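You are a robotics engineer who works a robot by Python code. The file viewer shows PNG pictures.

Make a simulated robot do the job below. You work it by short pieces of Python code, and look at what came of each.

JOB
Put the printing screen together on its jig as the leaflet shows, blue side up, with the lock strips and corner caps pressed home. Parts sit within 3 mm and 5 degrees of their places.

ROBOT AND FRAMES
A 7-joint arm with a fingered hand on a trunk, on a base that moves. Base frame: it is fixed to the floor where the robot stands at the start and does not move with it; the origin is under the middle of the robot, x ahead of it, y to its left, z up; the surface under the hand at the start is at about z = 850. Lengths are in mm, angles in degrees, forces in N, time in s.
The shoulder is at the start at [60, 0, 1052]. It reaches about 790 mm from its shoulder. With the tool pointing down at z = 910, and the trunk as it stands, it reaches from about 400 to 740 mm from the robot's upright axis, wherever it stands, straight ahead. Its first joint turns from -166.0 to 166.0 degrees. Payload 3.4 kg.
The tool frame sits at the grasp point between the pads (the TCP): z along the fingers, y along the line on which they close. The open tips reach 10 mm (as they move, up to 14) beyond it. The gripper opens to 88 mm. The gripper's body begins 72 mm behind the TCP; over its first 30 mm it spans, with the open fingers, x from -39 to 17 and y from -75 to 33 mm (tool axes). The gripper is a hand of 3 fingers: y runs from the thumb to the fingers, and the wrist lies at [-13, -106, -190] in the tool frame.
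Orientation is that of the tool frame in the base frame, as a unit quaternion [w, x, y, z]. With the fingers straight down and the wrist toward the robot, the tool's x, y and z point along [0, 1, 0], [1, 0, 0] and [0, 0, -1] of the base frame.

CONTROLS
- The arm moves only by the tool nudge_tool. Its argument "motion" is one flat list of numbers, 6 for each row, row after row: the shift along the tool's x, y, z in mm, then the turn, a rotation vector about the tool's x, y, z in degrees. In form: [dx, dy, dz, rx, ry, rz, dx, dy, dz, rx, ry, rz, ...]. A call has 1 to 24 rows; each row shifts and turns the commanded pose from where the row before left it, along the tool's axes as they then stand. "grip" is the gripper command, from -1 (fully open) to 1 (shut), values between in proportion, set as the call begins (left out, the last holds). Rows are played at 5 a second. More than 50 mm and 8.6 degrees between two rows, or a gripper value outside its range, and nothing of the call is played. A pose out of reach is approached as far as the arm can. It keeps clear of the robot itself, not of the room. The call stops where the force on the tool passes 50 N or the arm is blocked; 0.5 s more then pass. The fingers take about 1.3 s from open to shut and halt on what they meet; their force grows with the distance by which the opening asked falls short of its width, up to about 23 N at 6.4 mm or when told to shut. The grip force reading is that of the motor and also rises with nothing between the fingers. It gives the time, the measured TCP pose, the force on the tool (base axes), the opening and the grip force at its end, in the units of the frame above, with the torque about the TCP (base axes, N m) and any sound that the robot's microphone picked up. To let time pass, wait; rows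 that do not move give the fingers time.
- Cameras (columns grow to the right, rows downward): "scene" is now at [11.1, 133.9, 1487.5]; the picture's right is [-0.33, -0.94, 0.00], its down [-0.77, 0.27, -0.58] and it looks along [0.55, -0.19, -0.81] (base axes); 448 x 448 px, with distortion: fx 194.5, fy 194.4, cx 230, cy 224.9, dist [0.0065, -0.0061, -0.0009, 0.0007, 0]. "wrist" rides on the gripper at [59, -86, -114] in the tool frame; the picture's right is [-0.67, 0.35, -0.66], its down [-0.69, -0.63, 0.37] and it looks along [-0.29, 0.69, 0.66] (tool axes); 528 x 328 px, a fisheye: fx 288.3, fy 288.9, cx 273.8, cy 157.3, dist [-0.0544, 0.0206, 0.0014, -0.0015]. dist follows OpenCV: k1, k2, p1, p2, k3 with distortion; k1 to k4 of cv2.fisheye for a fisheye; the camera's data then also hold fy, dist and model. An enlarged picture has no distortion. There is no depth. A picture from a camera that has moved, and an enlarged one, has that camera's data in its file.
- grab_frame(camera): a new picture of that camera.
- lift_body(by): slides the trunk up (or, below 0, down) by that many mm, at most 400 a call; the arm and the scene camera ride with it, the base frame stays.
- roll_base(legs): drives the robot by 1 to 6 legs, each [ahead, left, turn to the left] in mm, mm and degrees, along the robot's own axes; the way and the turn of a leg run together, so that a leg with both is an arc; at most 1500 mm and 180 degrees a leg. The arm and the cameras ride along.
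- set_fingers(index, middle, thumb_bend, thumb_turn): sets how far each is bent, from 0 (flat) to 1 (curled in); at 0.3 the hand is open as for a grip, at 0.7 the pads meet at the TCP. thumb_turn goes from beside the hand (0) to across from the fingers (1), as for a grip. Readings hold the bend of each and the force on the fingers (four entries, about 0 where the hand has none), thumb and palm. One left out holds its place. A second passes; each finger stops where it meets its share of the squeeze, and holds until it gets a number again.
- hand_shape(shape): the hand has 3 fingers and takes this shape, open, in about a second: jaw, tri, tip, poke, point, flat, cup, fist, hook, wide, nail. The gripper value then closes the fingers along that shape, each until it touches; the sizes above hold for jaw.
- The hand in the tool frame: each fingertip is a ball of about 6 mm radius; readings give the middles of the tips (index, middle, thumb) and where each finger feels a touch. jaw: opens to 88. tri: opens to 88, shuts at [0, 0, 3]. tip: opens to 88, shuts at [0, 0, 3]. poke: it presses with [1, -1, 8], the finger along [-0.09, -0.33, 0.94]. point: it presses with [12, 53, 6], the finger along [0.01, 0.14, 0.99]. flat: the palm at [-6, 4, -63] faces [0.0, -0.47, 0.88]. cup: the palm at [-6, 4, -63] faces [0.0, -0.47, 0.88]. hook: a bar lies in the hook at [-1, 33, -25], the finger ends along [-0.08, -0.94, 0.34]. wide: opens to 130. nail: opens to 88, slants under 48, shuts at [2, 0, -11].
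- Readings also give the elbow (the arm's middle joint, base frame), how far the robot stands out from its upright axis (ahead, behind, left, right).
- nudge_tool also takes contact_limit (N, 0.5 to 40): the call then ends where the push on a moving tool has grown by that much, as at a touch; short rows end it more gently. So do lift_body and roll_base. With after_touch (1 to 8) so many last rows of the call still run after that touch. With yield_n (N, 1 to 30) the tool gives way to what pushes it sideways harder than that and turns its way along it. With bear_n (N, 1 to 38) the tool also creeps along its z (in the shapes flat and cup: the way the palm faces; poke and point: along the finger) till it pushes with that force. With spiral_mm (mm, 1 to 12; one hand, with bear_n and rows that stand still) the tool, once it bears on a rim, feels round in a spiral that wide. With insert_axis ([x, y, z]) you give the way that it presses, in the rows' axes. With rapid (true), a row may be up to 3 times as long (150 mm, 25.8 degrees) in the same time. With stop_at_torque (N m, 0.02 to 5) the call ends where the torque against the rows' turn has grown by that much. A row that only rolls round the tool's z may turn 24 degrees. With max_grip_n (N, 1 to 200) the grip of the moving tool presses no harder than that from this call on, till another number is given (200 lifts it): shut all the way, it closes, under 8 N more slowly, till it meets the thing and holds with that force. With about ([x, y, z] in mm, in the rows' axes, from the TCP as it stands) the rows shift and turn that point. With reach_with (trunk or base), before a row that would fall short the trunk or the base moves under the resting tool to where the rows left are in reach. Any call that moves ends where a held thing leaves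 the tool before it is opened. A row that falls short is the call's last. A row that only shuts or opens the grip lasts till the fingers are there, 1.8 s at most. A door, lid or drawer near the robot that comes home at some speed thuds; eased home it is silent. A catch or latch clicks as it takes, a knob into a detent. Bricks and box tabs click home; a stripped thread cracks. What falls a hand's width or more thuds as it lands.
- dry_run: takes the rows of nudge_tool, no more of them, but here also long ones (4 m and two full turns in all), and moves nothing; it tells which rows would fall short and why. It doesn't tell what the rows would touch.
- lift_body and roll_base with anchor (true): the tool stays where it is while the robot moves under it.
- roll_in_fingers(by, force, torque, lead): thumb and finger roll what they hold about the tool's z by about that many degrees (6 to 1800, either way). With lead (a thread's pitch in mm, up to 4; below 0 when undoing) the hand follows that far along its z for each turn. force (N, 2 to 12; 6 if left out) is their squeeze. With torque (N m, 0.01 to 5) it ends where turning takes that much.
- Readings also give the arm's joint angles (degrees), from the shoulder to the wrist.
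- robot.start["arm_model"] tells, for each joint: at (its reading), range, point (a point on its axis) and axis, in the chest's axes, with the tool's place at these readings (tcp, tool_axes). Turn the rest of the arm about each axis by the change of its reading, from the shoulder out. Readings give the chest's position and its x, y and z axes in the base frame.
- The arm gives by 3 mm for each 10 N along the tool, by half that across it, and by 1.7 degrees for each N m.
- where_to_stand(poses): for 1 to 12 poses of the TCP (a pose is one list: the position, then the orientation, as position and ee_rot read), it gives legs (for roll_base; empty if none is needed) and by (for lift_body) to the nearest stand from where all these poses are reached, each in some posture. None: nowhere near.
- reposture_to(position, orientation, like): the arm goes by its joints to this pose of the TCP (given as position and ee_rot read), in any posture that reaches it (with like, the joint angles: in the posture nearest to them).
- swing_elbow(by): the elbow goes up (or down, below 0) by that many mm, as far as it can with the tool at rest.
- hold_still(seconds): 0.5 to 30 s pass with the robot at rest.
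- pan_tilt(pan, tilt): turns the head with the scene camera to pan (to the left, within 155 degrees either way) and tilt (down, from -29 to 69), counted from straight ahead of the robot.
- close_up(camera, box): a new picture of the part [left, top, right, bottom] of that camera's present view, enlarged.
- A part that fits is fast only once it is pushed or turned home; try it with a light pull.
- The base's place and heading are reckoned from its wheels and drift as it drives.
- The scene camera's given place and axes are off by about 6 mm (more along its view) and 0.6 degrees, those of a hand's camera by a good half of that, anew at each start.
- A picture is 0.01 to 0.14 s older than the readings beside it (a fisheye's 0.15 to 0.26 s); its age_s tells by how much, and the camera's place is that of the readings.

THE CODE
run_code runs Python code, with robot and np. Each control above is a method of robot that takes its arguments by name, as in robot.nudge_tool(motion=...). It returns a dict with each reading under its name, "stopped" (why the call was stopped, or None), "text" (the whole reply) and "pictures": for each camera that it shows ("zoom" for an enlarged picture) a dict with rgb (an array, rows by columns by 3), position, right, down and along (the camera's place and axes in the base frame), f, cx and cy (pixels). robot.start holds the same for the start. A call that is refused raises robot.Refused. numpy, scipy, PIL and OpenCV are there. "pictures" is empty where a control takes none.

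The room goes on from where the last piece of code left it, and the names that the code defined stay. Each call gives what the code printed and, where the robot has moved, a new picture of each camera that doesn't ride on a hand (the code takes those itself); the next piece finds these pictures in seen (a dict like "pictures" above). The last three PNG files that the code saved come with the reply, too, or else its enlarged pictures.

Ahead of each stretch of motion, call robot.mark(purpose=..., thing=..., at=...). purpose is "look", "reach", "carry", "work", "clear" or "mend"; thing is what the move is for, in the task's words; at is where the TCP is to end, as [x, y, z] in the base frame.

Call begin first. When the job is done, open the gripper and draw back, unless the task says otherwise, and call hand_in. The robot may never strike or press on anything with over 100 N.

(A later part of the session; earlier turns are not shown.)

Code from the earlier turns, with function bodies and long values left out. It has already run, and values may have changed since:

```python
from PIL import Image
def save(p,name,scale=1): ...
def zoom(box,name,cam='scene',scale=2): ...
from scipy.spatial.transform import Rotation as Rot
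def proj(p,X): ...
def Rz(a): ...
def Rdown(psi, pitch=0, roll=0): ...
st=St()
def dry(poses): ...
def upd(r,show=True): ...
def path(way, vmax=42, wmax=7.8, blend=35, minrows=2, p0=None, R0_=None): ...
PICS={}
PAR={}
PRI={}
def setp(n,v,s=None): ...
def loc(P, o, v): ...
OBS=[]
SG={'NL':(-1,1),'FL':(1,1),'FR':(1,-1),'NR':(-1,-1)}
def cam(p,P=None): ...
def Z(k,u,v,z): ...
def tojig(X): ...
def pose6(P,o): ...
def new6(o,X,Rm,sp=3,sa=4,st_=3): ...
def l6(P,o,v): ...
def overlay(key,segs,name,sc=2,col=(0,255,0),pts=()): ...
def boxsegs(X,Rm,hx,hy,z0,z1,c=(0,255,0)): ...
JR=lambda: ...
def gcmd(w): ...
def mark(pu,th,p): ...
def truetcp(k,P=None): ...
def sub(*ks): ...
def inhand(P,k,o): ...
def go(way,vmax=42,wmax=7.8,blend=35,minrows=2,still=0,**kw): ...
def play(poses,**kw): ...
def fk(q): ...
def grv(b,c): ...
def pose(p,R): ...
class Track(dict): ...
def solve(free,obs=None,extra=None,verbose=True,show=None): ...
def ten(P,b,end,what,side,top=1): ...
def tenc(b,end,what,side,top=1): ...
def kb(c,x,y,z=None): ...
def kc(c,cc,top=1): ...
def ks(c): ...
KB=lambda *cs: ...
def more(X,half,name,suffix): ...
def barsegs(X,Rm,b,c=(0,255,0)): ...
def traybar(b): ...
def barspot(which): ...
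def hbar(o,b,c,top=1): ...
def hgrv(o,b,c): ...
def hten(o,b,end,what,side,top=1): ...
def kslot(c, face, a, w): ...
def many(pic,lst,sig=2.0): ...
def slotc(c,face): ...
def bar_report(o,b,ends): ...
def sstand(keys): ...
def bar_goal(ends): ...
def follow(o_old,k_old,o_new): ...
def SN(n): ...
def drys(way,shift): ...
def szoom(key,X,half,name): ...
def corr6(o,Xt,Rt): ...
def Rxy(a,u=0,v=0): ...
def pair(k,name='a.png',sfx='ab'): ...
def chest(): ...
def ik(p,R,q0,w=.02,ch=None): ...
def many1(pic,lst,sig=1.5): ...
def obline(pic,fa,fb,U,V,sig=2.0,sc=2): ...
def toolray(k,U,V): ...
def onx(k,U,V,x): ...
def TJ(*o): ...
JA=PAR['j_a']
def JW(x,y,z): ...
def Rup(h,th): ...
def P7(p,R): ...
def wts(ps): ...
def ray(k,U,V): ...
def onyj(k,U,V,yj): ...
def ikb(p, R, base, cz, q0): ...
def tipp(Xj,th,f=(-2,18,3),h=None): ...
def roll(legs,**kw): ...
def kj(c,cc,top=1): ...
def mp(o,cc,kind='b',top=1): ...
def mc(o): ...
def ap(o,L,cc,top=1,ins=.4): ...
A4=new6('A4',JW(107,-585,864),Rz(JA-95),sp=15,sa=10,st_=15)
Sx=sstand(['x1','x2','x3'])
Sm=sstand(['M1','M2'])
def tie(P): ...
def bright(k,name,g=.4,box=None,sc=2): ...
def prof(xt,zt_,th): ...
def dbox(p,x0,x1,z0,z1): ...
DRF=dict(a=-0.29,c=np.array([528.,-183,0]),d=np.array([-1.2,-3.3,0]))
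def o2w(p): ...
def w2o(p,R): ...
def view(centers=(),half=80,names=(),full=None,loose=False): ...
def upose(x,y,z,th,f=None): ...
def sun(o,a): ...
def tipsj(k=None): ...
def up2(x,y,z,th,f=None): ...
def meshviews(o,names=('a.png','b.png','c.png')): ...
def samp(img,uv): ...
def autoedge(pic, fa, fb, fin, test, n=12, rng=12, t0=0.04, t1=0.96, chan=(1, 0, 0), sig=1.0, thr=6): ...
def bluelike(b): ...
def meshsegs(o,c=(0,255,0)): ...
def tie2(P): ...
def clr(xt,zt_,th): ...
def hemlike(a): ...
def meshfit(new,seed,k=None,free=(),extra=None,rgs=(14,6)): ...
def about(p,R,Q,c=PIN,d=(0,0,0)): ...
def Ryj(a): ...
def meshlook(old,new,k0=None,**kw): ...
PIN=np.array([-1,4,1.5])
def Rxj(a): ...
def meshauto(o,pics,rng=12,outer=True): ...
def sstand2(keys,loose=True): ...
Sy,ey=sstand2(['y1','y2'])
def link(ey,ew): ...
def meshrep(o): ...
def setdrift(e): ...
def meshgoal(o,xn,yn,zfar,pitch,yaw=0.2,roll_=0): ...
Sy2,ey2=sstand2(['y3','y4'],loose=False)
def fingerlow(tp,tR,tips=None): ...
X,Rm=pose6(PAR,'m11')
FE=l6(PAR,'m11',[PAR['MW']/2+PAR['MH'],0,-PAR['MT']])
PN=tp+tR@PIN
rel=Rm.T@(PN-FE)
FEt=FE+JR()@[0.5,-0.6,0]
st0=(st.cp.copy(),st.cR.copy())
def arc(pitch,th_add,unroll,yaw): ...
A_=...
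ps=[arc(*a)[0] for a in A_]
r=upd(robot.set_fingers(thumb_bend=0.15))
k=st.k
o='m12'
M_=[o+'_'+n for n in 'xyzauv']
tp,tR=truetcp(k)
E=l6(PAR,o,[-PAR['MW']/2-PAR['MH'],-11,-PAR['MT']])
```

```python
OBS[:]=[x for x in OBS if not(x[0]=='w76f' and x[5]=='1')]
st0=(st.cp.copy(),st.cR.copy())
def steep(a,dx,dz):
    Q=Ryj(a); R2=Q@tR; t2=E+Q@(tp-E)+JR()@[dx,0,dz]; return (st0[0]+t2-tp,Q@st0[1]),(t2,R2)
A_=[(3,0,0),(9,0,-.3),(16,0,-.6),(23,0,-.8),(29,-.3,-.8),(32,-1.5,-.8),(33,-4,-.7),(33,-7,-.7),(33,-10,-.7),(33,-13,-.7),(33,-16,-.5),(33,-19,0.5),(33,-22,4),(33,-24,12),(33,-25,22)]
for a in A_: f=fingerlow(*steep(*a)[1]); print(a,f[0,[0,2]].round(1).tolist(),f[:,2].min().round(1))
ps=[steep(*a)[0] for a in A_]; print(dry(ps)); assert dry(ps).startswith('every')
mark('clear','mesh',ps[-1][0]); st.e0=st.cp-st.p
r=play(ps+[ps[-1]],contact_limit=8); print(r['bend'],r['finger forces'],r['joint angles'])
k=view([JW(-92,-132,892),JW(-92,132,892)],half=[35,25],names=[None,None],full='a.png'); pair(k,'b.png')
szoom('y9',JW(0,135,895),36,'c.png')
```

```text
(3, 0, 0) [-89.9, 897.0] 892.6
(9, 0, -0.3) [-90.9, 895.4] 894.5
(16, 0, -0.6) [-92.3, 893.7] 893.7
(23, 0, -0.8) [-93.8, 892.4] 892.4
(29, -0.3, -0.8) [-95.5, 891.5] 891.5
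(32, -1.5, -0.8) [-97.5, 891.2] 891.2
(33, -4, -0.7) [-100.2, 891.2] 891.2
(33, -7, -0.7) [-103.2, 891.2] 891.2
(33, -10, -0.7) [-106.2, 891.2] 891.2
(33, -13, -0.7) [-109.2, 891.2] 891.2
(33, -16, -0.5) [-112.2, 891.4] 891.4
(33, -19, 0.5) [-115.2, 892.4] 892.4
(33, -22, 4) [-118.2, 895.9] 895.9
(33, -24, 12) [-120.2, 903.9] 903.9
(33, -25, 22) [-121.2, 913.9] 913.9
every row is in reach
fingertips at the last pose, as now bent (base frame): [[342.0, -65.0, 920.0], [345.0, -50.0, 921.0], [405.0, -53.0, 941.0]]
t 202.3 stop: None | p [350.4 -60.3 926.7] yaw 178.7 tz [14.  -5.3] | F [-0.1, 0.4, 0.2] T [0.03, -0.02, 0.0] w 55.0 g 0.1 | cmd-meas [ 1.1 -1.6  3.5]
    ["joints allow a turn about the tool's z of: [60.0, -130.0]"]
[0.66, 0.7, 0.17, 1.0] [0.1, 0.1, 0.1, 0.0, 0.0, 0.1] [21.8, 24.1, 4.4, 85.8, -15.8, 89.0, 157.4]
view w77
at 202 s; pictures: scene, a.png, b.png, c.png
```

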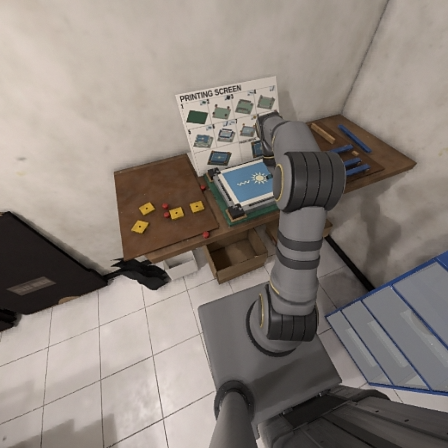

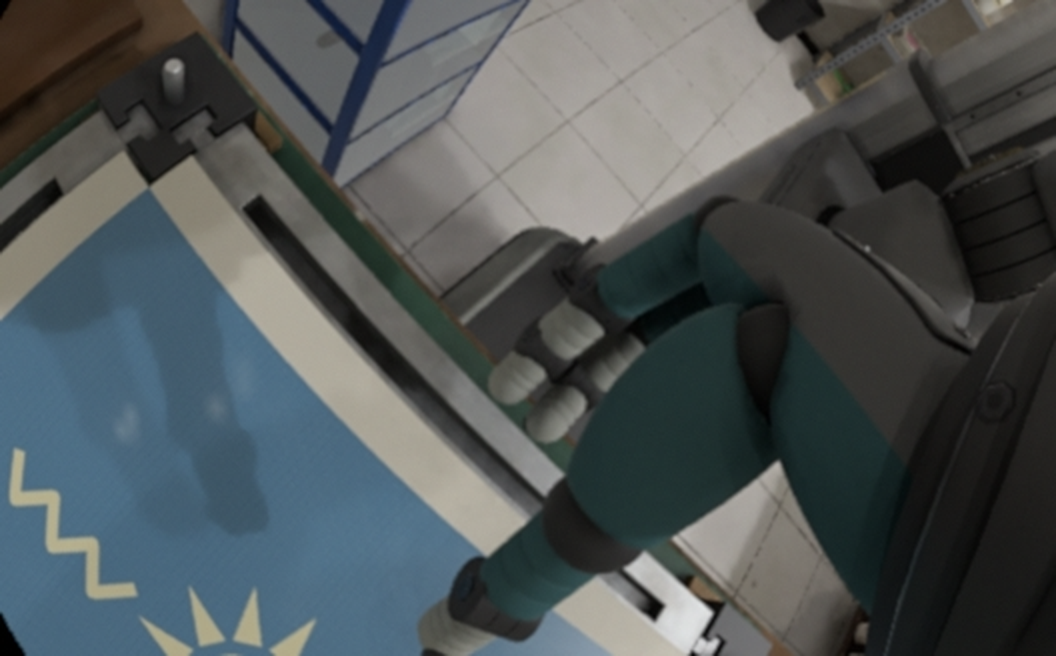

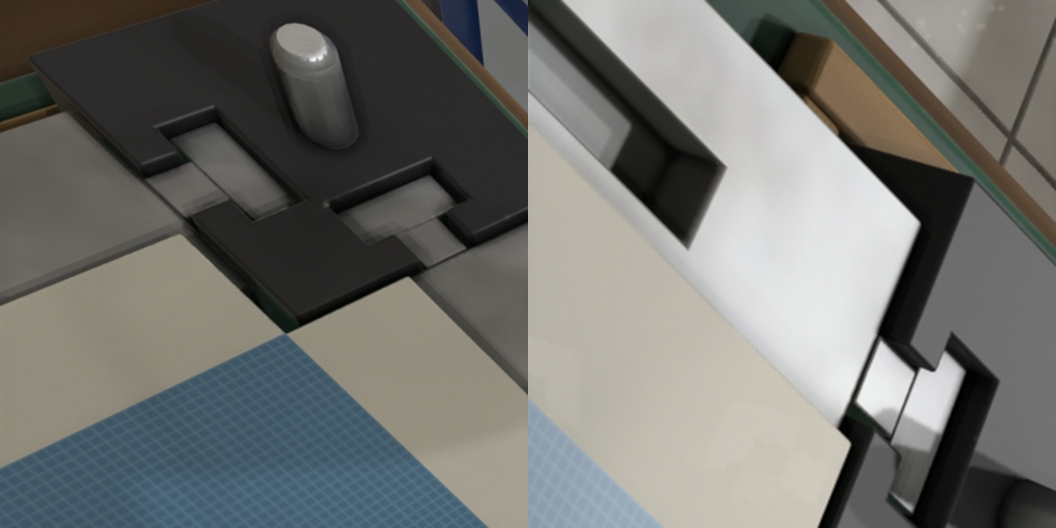

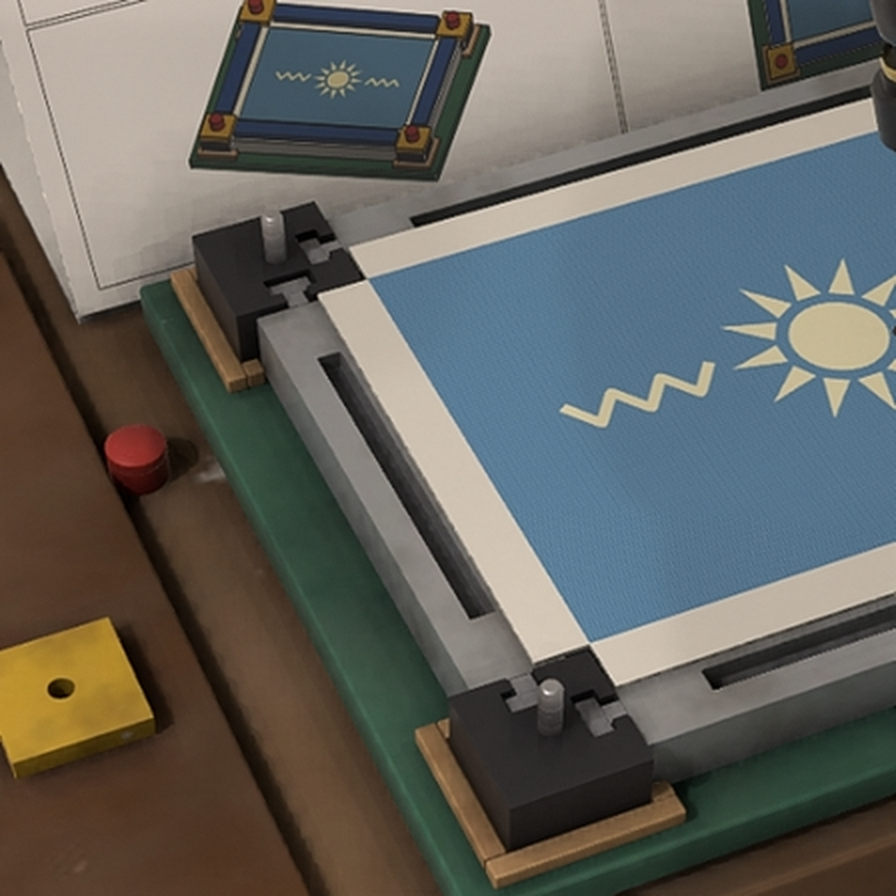

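```python
k=st.k;o='m13'; new6(o,JW(1,-0.3,891.8),Rz(JA),sp=3,sa=1,st_=1)
more((130,110),40,'a.png','c'); more((25,105),30,'b.png','d'); more((115,300),40,None,'e'); more((200,190),50,None,'f')
szoom('y10',JW(105,90,890),22,'c.png')
print({k_:round(v,2) for k_,v in PAR.items() if k_.startswith('k')})
```

```text
{'kNL_x': 374.14, 'kNL_y': 89.64, 'kNL_a': -7.44, 'kFL_x': 592.03, 'kFL_y': 59.38, 'kFL_a': -98.27, 'kFR_x': 550.51, 'kFR_y': -237.76, 'kFR_a': 171.32, 'kNR_x': 331.74, 'kNR_y': -207.42, 'kNR_a': 82.01}
at 202 s; pictures: a.png, b.png, c.png
```

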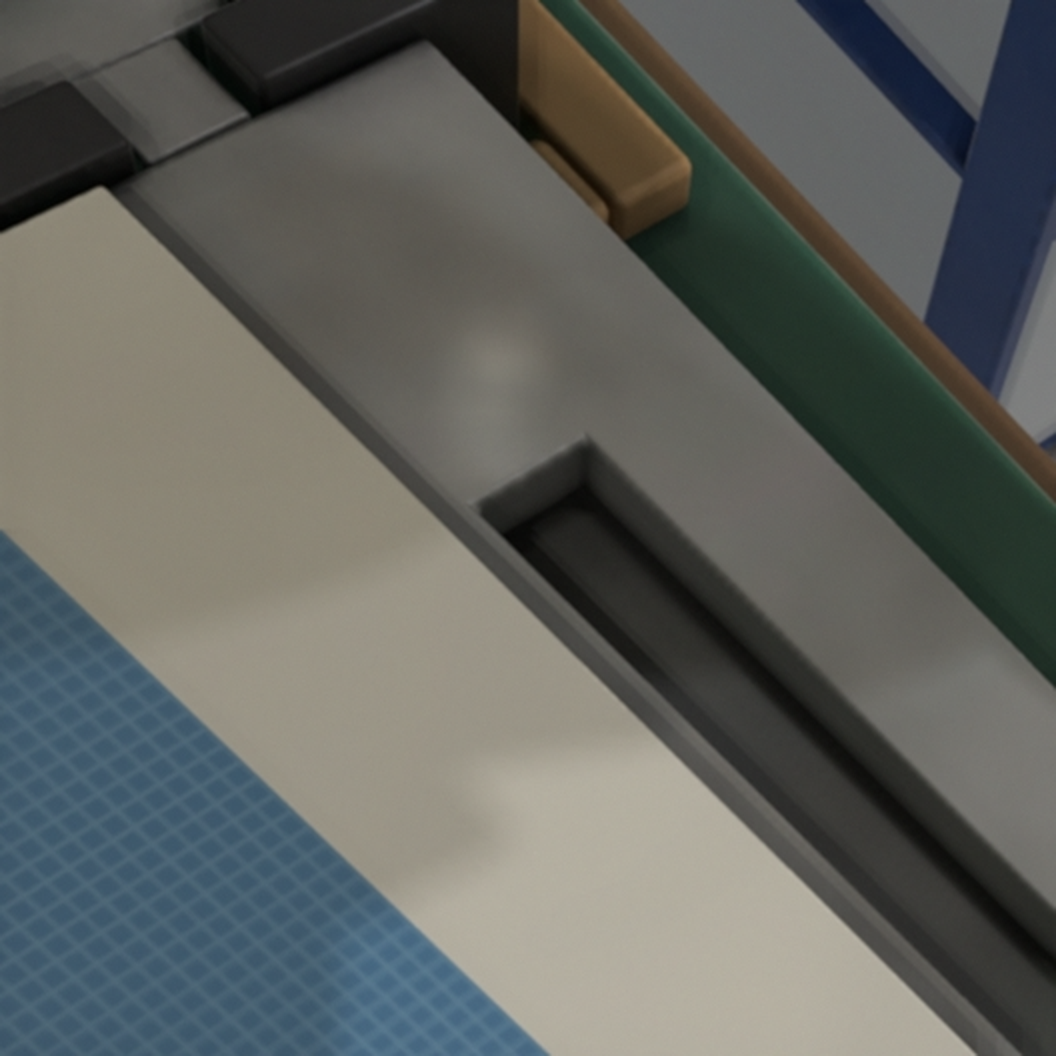

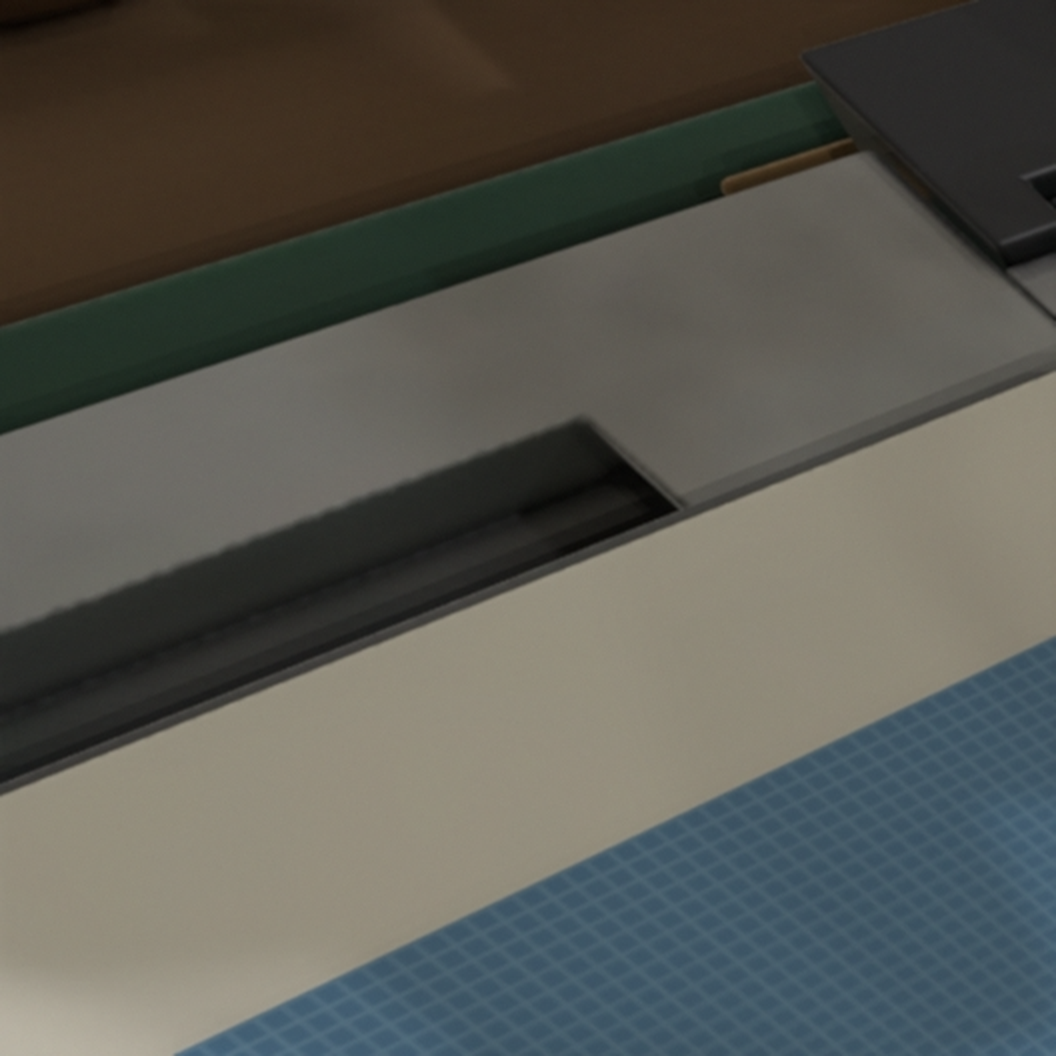

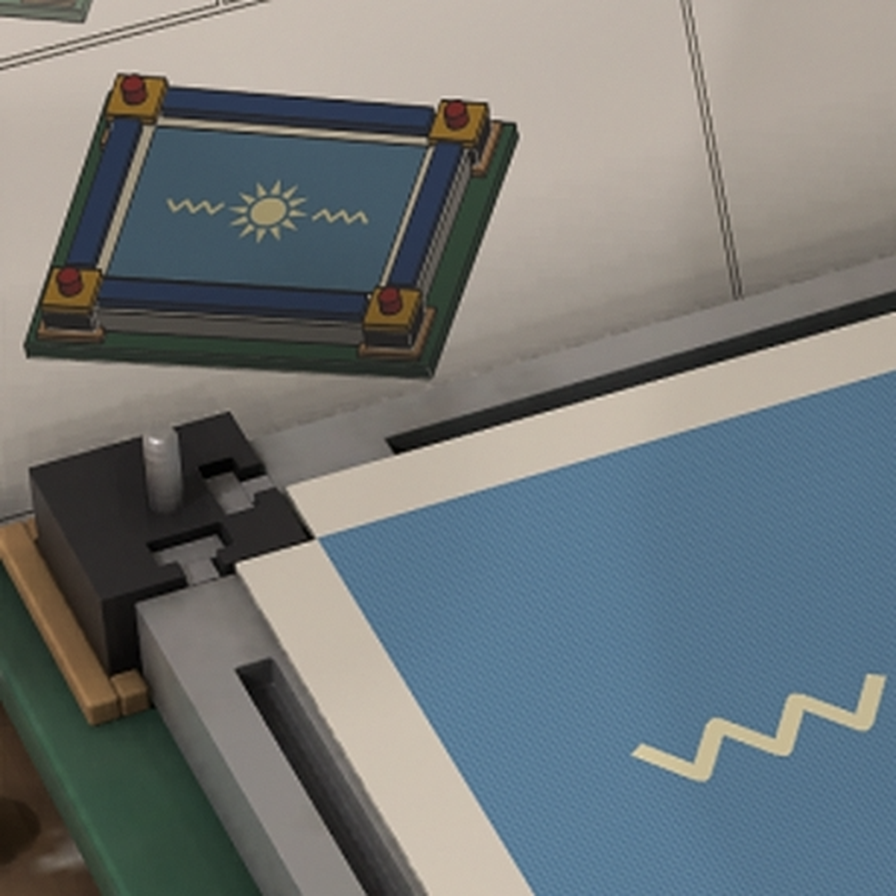

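```python
k=st.k;o='m13'
BARS={'F':('LL','GL',0),'N':('LL','GL',0),'L':('LS','GS',-90),'R':('LS','GS',-90)}
BP=[]
for b,(_,_,da) in BARS.items():
    X=barspot(b); setp('b'+b+'_x',X[0],.7); setp('b'+b+'_y',X[1],.7); setp('b'+b+'_a',JA+da,.3); BP+=['b'+b+'_'+n for n in 'xya']
def bj(b,cc,what='g',top=1):
    # cc in jig orientation (F/N, L/R)
    L,G,da=BARS[b]; v=Rz(-da)@np.array([SG[cc][0],SG[cc][1],0.]); sx,sy=np.sign(np.round(v[:2]))
    return lambda P:loc(P,'b'+b,[sx*P['GW' if what=='g' else 'BW']/2,sy*P[G if what=='g' else L]/2,P['zj']+top*P['BH']])
for q in ('y9','y10'): PICS[q]['stand']=ey2
for a in 'xy': PRI[st.e+'_d'+a]=(PRI[st.e+'_d'+a][0],3)
PRI[st.e+'_rz']=(DRF['a'],.3)
many1(k+'a',[(kj('NR','FR'),(28,58)),(ks('NR'),(298,38)),(kj('NR','FL'),(297,320)),(mp(o,'NR'),(287,333)),(mp(o,'NR','x'),(410,276)),(mp(o,'NR','y'),(182,233))])
many1(k+'b',[(kj('NL','NR'),(975-528,177)),(bj('N','NL','b'),(922-528,222)),(bj('N','NL'),(727-528,166)),(bj('N','FL'),(689-528,249)),(mp(o,'NL','x'),(851-528,443))])
many(k+'c',[(bj('N','NR'),(587,433)),(bj('N','FR'),(476,508)),(bj('N','NR','b'),(428,42)),(mp(o,'NR','x'),(104,186))],sig=3)
many(k+'d',[(bj('R','NR'),(585,415)),(bj('R','NL'),(683,510)),(bj('R','NR','b'),(862,152)),(kj('NR','FR'),(801,54))],sig=3)
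many('y9',[(kj('FL','FL'),(192,236)),(kj('FL','FR'),(314,202)),(ks('FL'),(273,217)),(kj('NL','FL'),(449,698)),(kj('NL','NL'),(511,810)),(kj('NL','NR'),(654,760)),(ks('NL'),(551,688)),(mp(o,'FL'),(370,279)),(mp(o,'NL'),(588,642)),(mp(o,'NL','x'),(618,686)),(mp(o,'FL','y'),(317,294)),
   (bj('L','FL'),(316,357)),(bj('L','FR'),(338,352)),(bj('L','NL'),(471,618)),(bj('L','NR'),(495,611)),(bj('N','FL'),(702,670)),(bj('N','NL'),(714,690)),(bj('F','FL'),(410,217)),(bj('L','FL','b'),(257,319))])
many('y10',[(kj('FL','FL'),(29,467)),(kj('FL','FR'),(231,411)),(kj('FL','NL'),(104,601)),(ks('FL'),(160,437)),(mp(o,'FL'),(318,538)),(mp(o,'FL','x'),(286,486)),(mp(o,'FL','y'),(235,563)),(bj('F','FL'),(385,438)),(bj('L','FL'),(234,668)),(bj('L','FR'),(270,658)),(bj('L','FL','b'),(136,603))])
many('y1',[(bj('F','FL'),(282,254)),(bj('F','NL'),(290,267)),(bj('F','FR'),(784,109)),(bj('F','NR'),(794,120))])
many('w57a',[(bj('F','FR','b'),(162,738)),(bj('F','NR','b'),(559,966)),(bj('R','FR','b'),(861,617)),(bj('R','FL','b'),(718,933))])
many('w57d',[(bj('R','NL','b'),(321,537)),(bj('N','FR','b'),(356,637)),(bj('N','NR','b'),(511,726)),(bj('N','FR'),(413,917)),(bj('N','NR'),(457,937))])
M_=[o+'_'+n for n in 'xyzauv']
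KP=['k'+c+'_'+n for c in SG for n in 'xya']
for n in KP: PRI[n]=(PAR[n],.25 if n[-1]!='a' else .4)
solve(st.S+M_,sub(k),verbose=False)
for rg in (8,5):
    meshauto(o,[k+s_ for s_ in ('','a','b','c','d','e','f')],rg); solve(st.S+M_+BP+Sy2+Sy+SN(57)+KP+['BH'],sub(k,'y9','y10','y1')+[x for x in sub('y2','y3','y4','w57a','w57d') if x[5].isdigit() and (x[0][0]=='w' or int(x[5])<4)],verbose=rg==5,show=st.S+['BH'])
meshrep(o)
def barrep():
    for b in BARS: print(b,tojig([PAR['b'+b+'_x'],PAR['b'+b+'_y'],0])[:2].round(2).tolist(),round(PAR['b'+b+'_a']-JA-BARS[b][2],2))
barrep()
```

```text
e77_dx=-2.00(0.19), e77_dy=-0.28(0.24), e77_dz=-2.57(0.18), e77_rx=-0.03(0.06), e77_ry=0.02(0.07), e77_rz=-0.43(0.07), BH=21.15(0.19)
rms 0.45 [('w77b', '3', [-0.3, -2.8])]
centre [  0.8  -1.  891.6] yaw -0.08 roll 0.17 pitch -0.20
  NL notch [-86.1 126.4 890.2] block corner [-88.5 128.  892.3]
  FL notch [ 88.1 126.1 890.8] block corner [ 87.9 128.6 892.3]
  FR notch [  87.8 -128.3  890. ] block corner [  89.  -127.9  892.3]
  NR notch [ -86.4 -128.   889.4] block corner [ -88.7 -128.5  892.3]
F [110.54, 0.1] 0.24
N [-110.5, -0.6] 0.08
L [0.21, 150.15] 0.23
R [-0.5, -150.87] 0.2
at 202 s; pictures: none, as the robot has not moved
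```

```python
setdrift(st.e); DRF['a']=-0.36; DRF['d']=np.array([-1.9,-0.7,0])
def S4grip(off):
    X,Rm=pose6(PAR,'A4'); return w2o(X+Rm@[0,-off,0]+[0,0,-.3],Rdown(PAR['A4_a']))
for off in (0,25,50): print(off,tojig(S4grip(off)[0]).round(),wts([S4grip(off)]))
def inchest(k,U,V,log):
    c=cam(PICS[k]); o=c['position']; d=ray(c,(U+.5)/2-.5,(V+.5)/2-.5); Q=Rz(-log[2]); return Q@(o-[log[0],log[1],0]),Q@d
save(PICS['w76'],'a.png',2); bright('w61','b.png',.6); more((455,95),70,'c.png','g')
```

```text
0 [ 110. -588.  865.] legs: [[225.0, -300.0, 0.0], [0.0, 0.0, -60.0]] by: -100.0
25 [  85. -584.  865.] legs: [[225.0, -300.0, 0.0], [0.0, 0.0, -60.0]] by: -100.0
50 [  61. -580.  865.] legs: [[225.0, -300.0, 0.0], [0.0, 0.0, -60.0]] by: -100.0
at 202 s; pictures: scene, a.png, b.png, c.png
```

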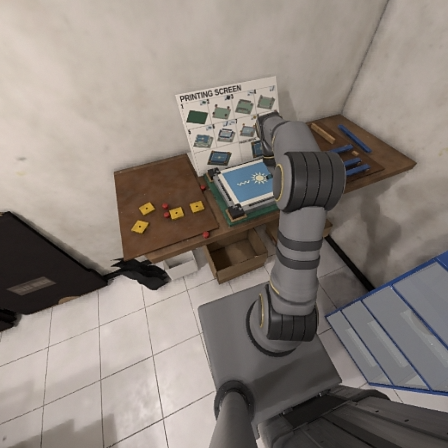

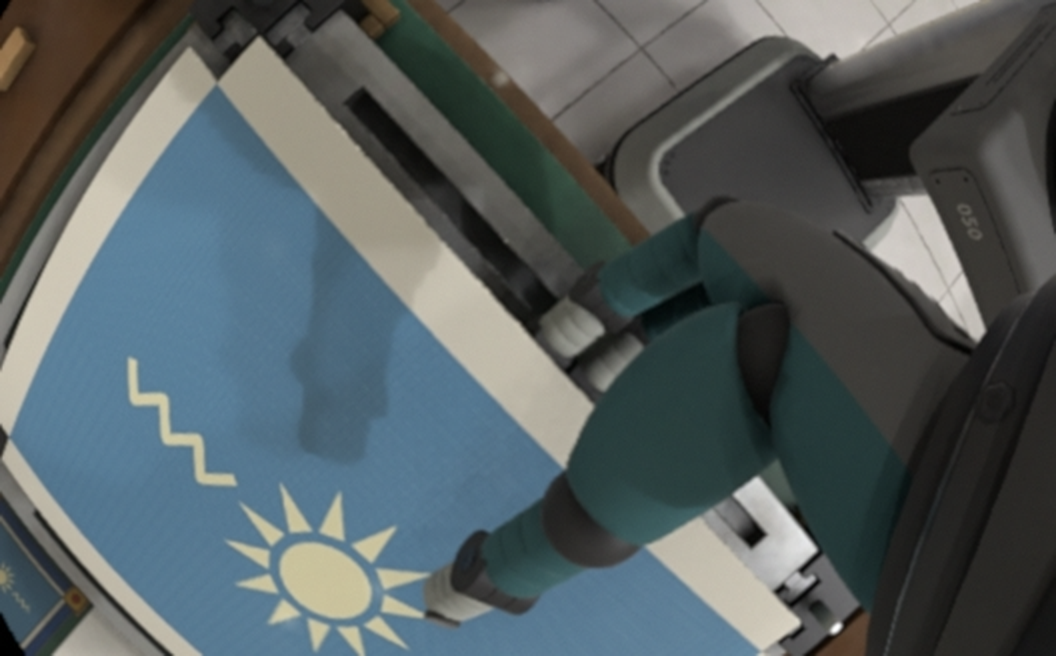

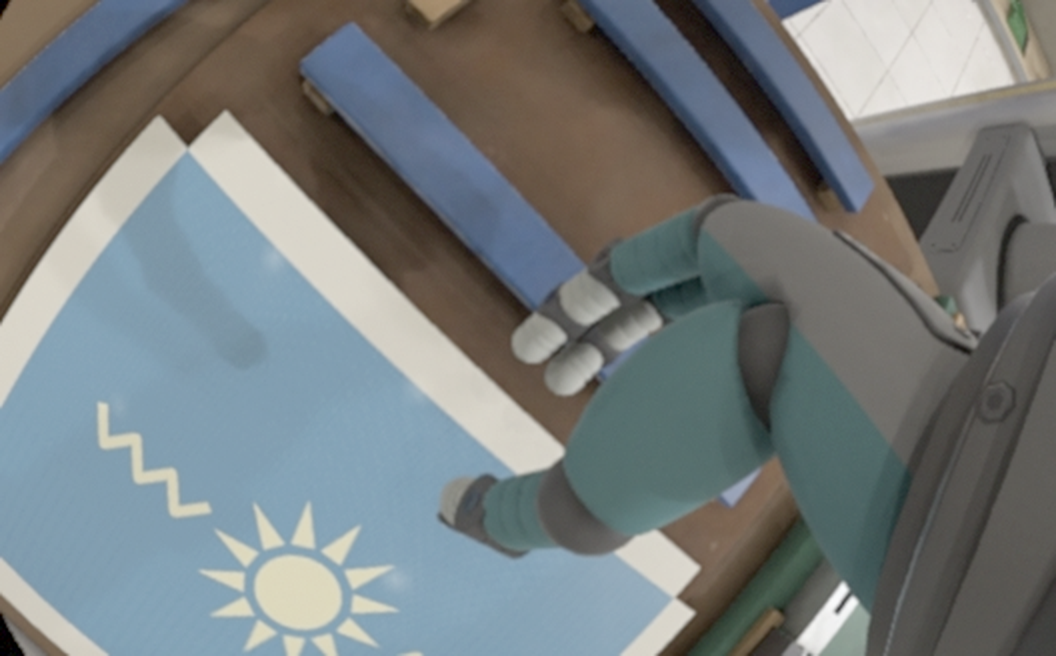

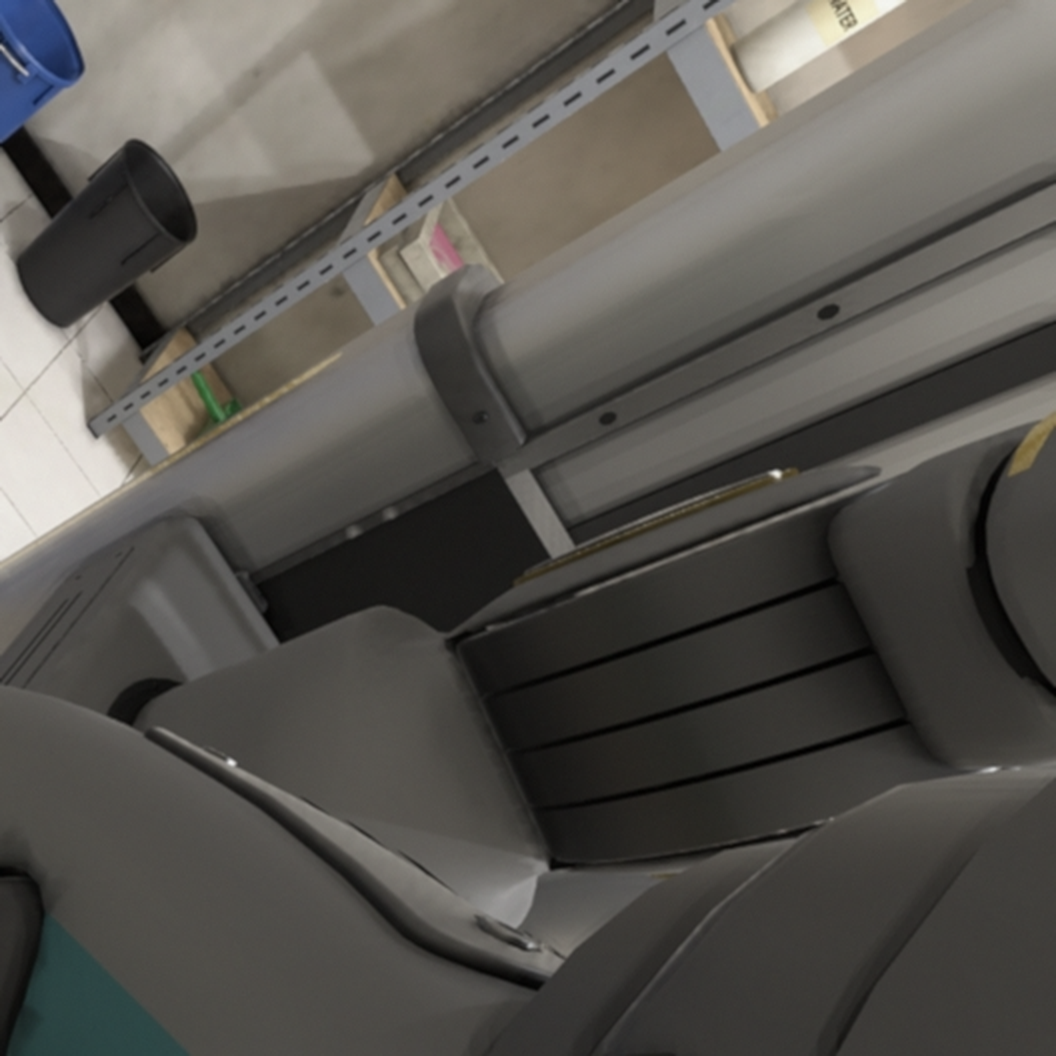

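```python
PICS['v2']=dict(zoom([195,195,325,300],'a.png'),kind='s'); PICS['v2']['stand']=ey2
for q in ('s56','s0'):
    im=Image.fromarray(np.asarray(PICS[q]['rgb']).astype('uint8')).crop((190,210,370,310)).resize((1080,600),Image.LANCZOS); im.save('b.png' if q=='s56' else 'c.png')
```

```text
at 202 s; pictures: a.png, b.png, c.png
```

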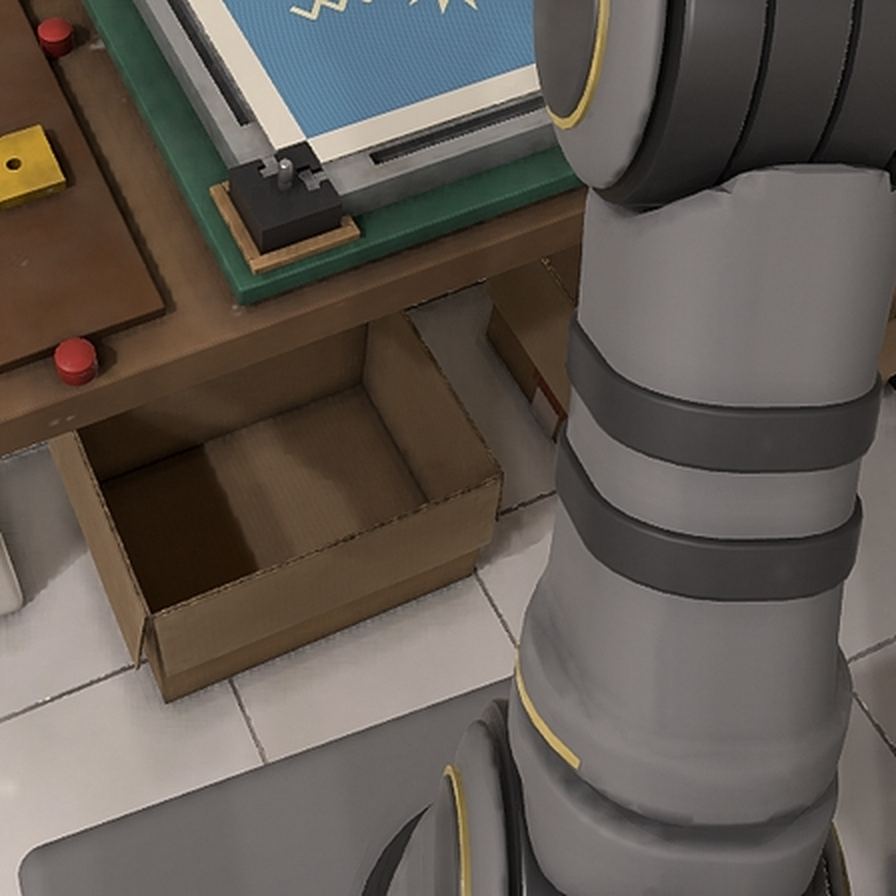

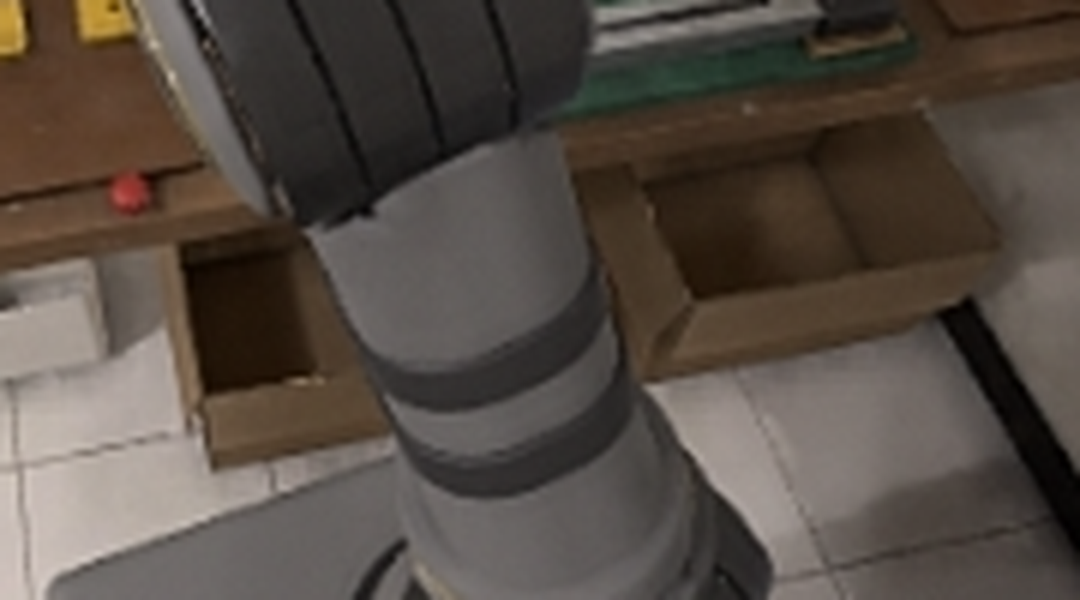

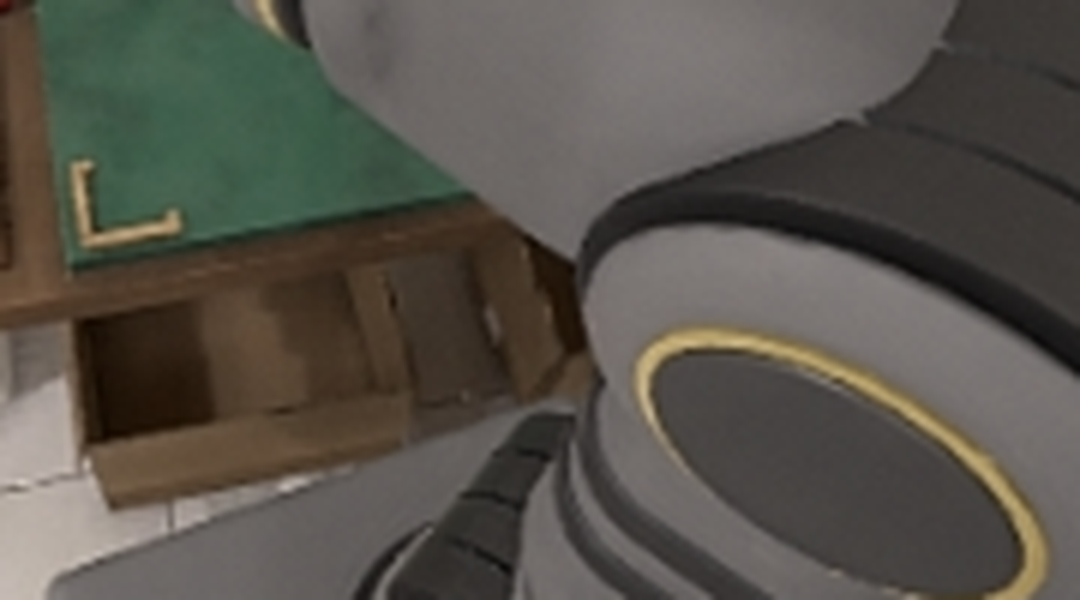

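```python
print('left box bottom',tojig(Z('v2',166,703,0)).round(),tojig(Z('v2',475,572,0)).round())
f6=lambda u,v:(2*(190+u/6),2*(210+v/6))
print('right box bottom',tojig(Z('s56',*f6(915,328),0)).round())
print('left flap corner',TJ(('v2',160,675),('s56',*f6(207,440))),TJ(('v2',150,617),('s56',*f6(203,397))))
print('right box flap',[tojig(Z('v1',u,v,z)).round() for u,v in((250,190),(437,150)) for z in (100,200)])
def dist(p,R,base,cz):
    b=JW(base[0],base[1],0); s=b+Rz(base[2])@[60.5,0,0]+[0,0,cz]; return round(float(np.linalg.norm(p+R@[-13,-106,-190]-s)))
B_=(-348,-100,JA-28)
for nm,(p,R),q0 in [('S4',S4grip(20),[10,50,0,40,0,60,60]),('S2',(JW(-51,-386,873),Rdown(JA)),[30,0,0,100,0,60,-50]),('S3',(JW(-101,-386,873),Rdown(JA)),[30,0,0,100,0,60,-50]),('S1',(JW(42,-386,873),Rdown(JA)),[30,0,0,100,0,60,-50]),
   ('F',(JW(110,-20,897),Rdown(JA)),[-50,0,0,100,0,60,30]),('R',(JW(0,-150,897),Rdown(JA-90)),[-50,0,0,100,0,60,100]),('L',(JW(0,150,897),Rdown(JA-90)),[-70,30,0,60,0,60,130]),('L2',(JW(0,150,897),Rdown(JA+90)),[-70,30,0,60,0,60,-60]),('N',(JW(-110,0,897),Rdown(JA)),[-90,-20,0,130,0,60,60]),('N2',(JW(-110,0,897),Rdown(JA+180)),[-50,0,0,100,0,60,-150])]:
    s,e=ikb(p,R,B_,890,q0); print(nm,dist(p,R,B_,890),s.round(),round(e,1))
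```

```text
left box bottom [-31. 243.   0.] [ -30. -130.    0.]
right box bottom [ -26. -674.    0.]
left flap corner (array([-15.4, 242.9,  55.4]), array([4.9, 4.9])) (array([-30.3, 243.7, 239.7]), array([1.9, 1.9]))
right box flap [array([ -38., -305.,  100.]), array([ -71., -261.,  200.]), array([ -32., -685.,  100.]), array([ -66., -612.,  200.])]
S4 548 [  6.  46. -16.  50. -20.  64.  61.] 0.0
S2 349 [ 28.  -7.  -6. 120.  40.  55. -82.] 0.0
S3 333 [ 29. -11. -14. 124.  38.  59. -88.] 0.0
S1 395 [ 28.   4.   7. 108.  37.  48. -69.] 0.0
F 370 [-47.  -6.  -1. 114. -18.  37.  29.] 0.0
R 354 [-43. -10.   1. 118. -35.  85. 114.] 0.0
L 516 [-85.  32.  -6.  66. -20. 111. 139.] 0.0
L2 404 [-62.   3.  -5. 105.  38.  58. -77.] 0.0
N 241 [-75. -49.   5. 145. -28.  62.  60.] 0.0
N2 378 [ -53.   -4.    1.  112.   16.  105. -154.] 0.0
at 202 s; pictures: none, as the robot has not moved
```

```python
def S4pose(off,dz,rl=9,o='A4'):
    X,Rm=pose6(PAR,o); R=Rdown(PAR[o+'_a']); 
    Q=Rot.from_rotvec(R[:,1]*rl,degrees=True).as_matrix()
    if (Q@R@[0,0,-1])@R[:,0]>0: Q=Q.T
    R=Q@R; return X+Rm@[0,-off,0]+[0,0,dz]-R@[-1,0,3],R
X,Rm=pose6(PAR,'A4'); print('A4 local y in jig',(JR().T@Rm[:,1]).round(2))
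b0=np.array(st.last['robot x, y, heading'],float)
bt=w2o(JW(-376,-66,0),np.eye(3))[0]; ht=JA-8-DRF['a']; turn=ht-b0[2]
d=Rz(-b0[2])@(bt-np.r_[b0[:2],0]); leg=Rz(-turn/2)@d
print('leg',leg,turn)
ph,Rh=w2o(*S4pose(25,48)); print(tojig(ph),dist(ph,Rh,(-376,-66,JA-8),983))
Q=Rz(-turn); pa=Q@(ph-bt)+np.r_[b0[:2],0]; Ra=Q@Rh; print(tojig(pa))
way=[(st.cp+[0,0,35]+JR()@[-5,-40,0],st.cR@Rot.from_rotvec(Rot.from_matrix(st.cR.T@Ra).as_rotvec()*.15).as_matrix()),(pa+[0,0,20],Ra)]
ps=path(way); print(len(ps),dry(ps))
```

```text
A4 local y in jig [ 1.  -0.2  0. ]
leg [ 178.7 -253.5    0. ] -4.160875904251002
[  85.9 -584.   916. ] 561
[ -31.1 -279.6  916. ]
13 every row is in reach
fingertips at the last pose, as now bent (base frame): [[394.0, -356.0, 932.0], [380.0, -349.0, 930.0], [395.0, -285.0, 936.0]]
at 202 s; pictures: scene
```

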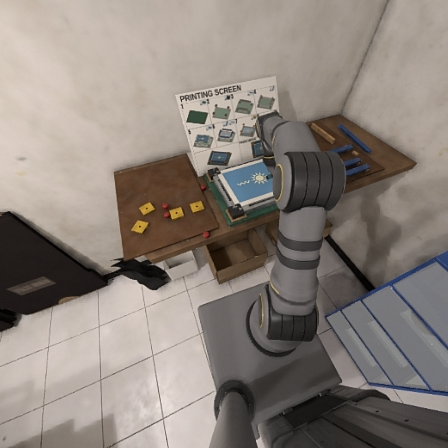

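```python
mark('reach','long lock strip',w2o(*S4pose(25,-3.3))[0])
r=go(way,grip=gcmd(42),max_grip_n=12); print(r['joint angles'],r['shape'],r['fingertips'])
r=roll([[float(leg[0]),float(leg[1]),float(turn)]])
k=view([ap('A4','AL','NR')(PAR),ap('A4','AL','NL')(PAR),pose6(PAR,'A4')[0]],half=[50,50,50],names=[None,None,None],full='a.png',loose=True)
print([proj(cam(PICS[k]),ap('A4','AL',c)(PAR))[0].round() for c in SG])
```

```text
t 205.5 stop: None | p [ 390.5 -343.8  933.6] yaw -103.1 tz [ 9.5 -2.1] | F [-0.8, -0.1, 0.1] T [0.03, 0.01, 0.03] w 40.4 g 0.1 | cmd-meas [ 1.5 -2.6  2.4]
    ["joints allow a turn about the tool's z of: [10.0, -90.0]"]
[42.8, 53.7, 9.6, 41.5, -36.8, 58.7, 67.7] jaw [[5.2, 25.3, 3.2], [-9.4, 26.1, 2.8], [0.1, -26.9, 1.8]]
t 207.8 stop: None | p [ 459.2 -666.   933.9] yaw -107.4 tz [ 9.5 -3.1] | F [0.1, -0.3, 0.0] T [0.0, 0.05, 0.0] w 40.4 g 0.0 | cmd-meas [-2.8 -2.6  2.1]
base [ 76.7 -90.  -16. ] jig [-379.  -70.] [42.8, 53.6, 9.6, 41.6, -36.8, 58.6, 67.9] [581.0, 267.0, 281.0, 503.0]
view w78
[array([ 47., 125.]), array([ 67., 108.]), array([310., 292.]), array([302., 316.])]
at 208 s; pictures: scene, a.png
```

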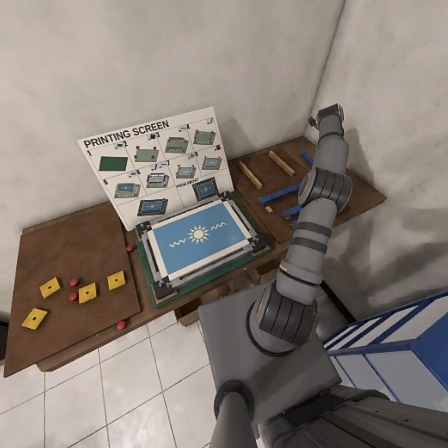

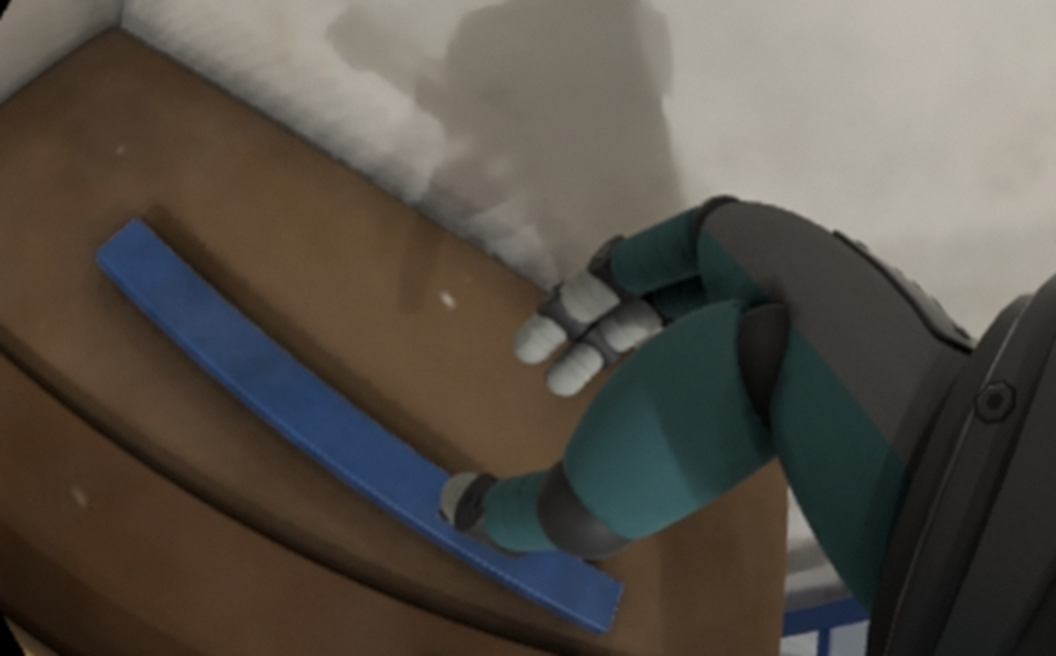

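```python
setp('AR',1.2)
def stripblue(a): return a[2]>1.35*a[0] and a[2]>1.3*a[1] and a[2]>30
def stripauto(o,L,pics,rng=12,sig=1.0):
    n=0
    for pic in pics:
        OBS[:]=[x for x in OBS if not(x[0]==pic and x[5]=='auto'+o)]
        fe=PICS[pic].get('model')=='fisheye'; sg=(.7 if fe else 1.0)*sig; r_=max(3,rng/3) if fe else rng
        X,Rm=pose6(PAR,o); cl=Rm.T@(cam(PICS[pic])['position']-X); r=PAR['AR']
        for ax in (0,1):
            for s in (1,-1):
                def inner(P,t,top,ax=ax,s=s):
                    h=[P['AW']/2-r,P[L]/2-r]; v=np.zeros(3); v[ax]=s*h[ax]; v[1-ax]=t*h[1-ax]; v[2]=-r if top else -P['AH']+r; return v
                top=not(s*cl[ax]>s*inner(PAR,0,1)[ax]+r)
                w=cl-inner(PAR,0,top); w[1-ax]=0; w/=np.linalg.norm(w); nl=np.zeros(3); nl[ax]=s*w[2]; nl[2]=-s*w[ax]
                fa=lambda P,top=top,nl=nl,inner=inner:l6(P,o,inner(P,-1,top)+r*nl); fb=lambda P,top=top,nl=nl,inner=inner:l6(P,o,inner(P,1,top)+r*nl)
                fi=lambda P,top=top,nl=nl,inner=inner:l6(P,o,inner(P,0,top)-2*nl)
                n0=len(OBS)
                n+=autoedge(pic,fa,fb,fi,lambda a,b:stripblue(a) and not stripblue(b) and not(b[1]>b[0]*1.35 and b[2]>b[0]*1.3),rng=r_,chan=(-1,0,1),n=9 if ax==0 else 5,t0=.02 if ax==0 else .1,t1=.98 if ax==0 else .9,sig=sg,thr=3)
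                for i in range(n0,len(OBS)): OBS[i]=OBS[i][:5]+('auto'+o,)+OBS[i][6:]
    return n
def picsof(k): return [p for p in PICS if p==k or (p.startswith(k) and p[len(k):].isalpha())]
def ssegs(o,L,c=(0,255,0)): return boxsegs(*pose6(PAR,o),PAR['AW']/2,PAR[L]/2,-PAR['AH'],0,c)
k=st.k; more((62,122),30,None,'d'); more((300,303),24,None,'e')
for q in 'ab': PICS.pop(k+q)
PRI[st.e+'_dx']=(PRI[st.e+'_dx'][0],4);PRI[st.e+'_dy']=(PRI[st.e+'_dy'][0],4); PRI[st.e+'_rz']=(DRF['a'],.4)
PRI['AW']=(23.5,.5);PRI['AH']=(8,.4);PRI['AL']=(247.5,1.5)
for rg in (30,12,5):
    n=stripauto('A4','AL',picsof(k),rg); solve(st.S+A4+['AW','AL','AH']+Sx+Sm+SN(15),sub(k,'x1','x2','x3','M1','M2','w15'),verbose=rg==5,show=st.S+A4+['AW','AL','AH'])
print(n,inhand(PAR,k,'A4')[0].round(1),tojig(pose6(PAR,'A4')[0]).round(1))
overlay(k+'d',ssegs('A4','AL'),'a.png');overlay(k+'e',ssegs('A4','AL'),'b.png');overlay(k,ssegs('A4','AL'),'c.png')
```

```text
e78_dx=-4.41(0.81), e78_dy=-1.87(1.25), e78_dz=-0.15(0.87), e78_rx=-0.00(0.07), e78_ry=-0.01(0.07), e78_rz=-0.52(0.25), A4_x=482.67(0.76), A4_y=-673.14(1.33), A4_z=864.84(0.92), A4_a=-107.35(0.26), A4_u=-0.04(0.16), A4_v=0.00(0.60), AW=23.67(0.16), AL=246.83(0.87), AH=8.16(0.38)
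rms 0.31 []
83 [15.4 -4.3 72.1] [ 104.8 -590.3  864.8]
at 208 s; pictures: a.png, b.png, c.png
```

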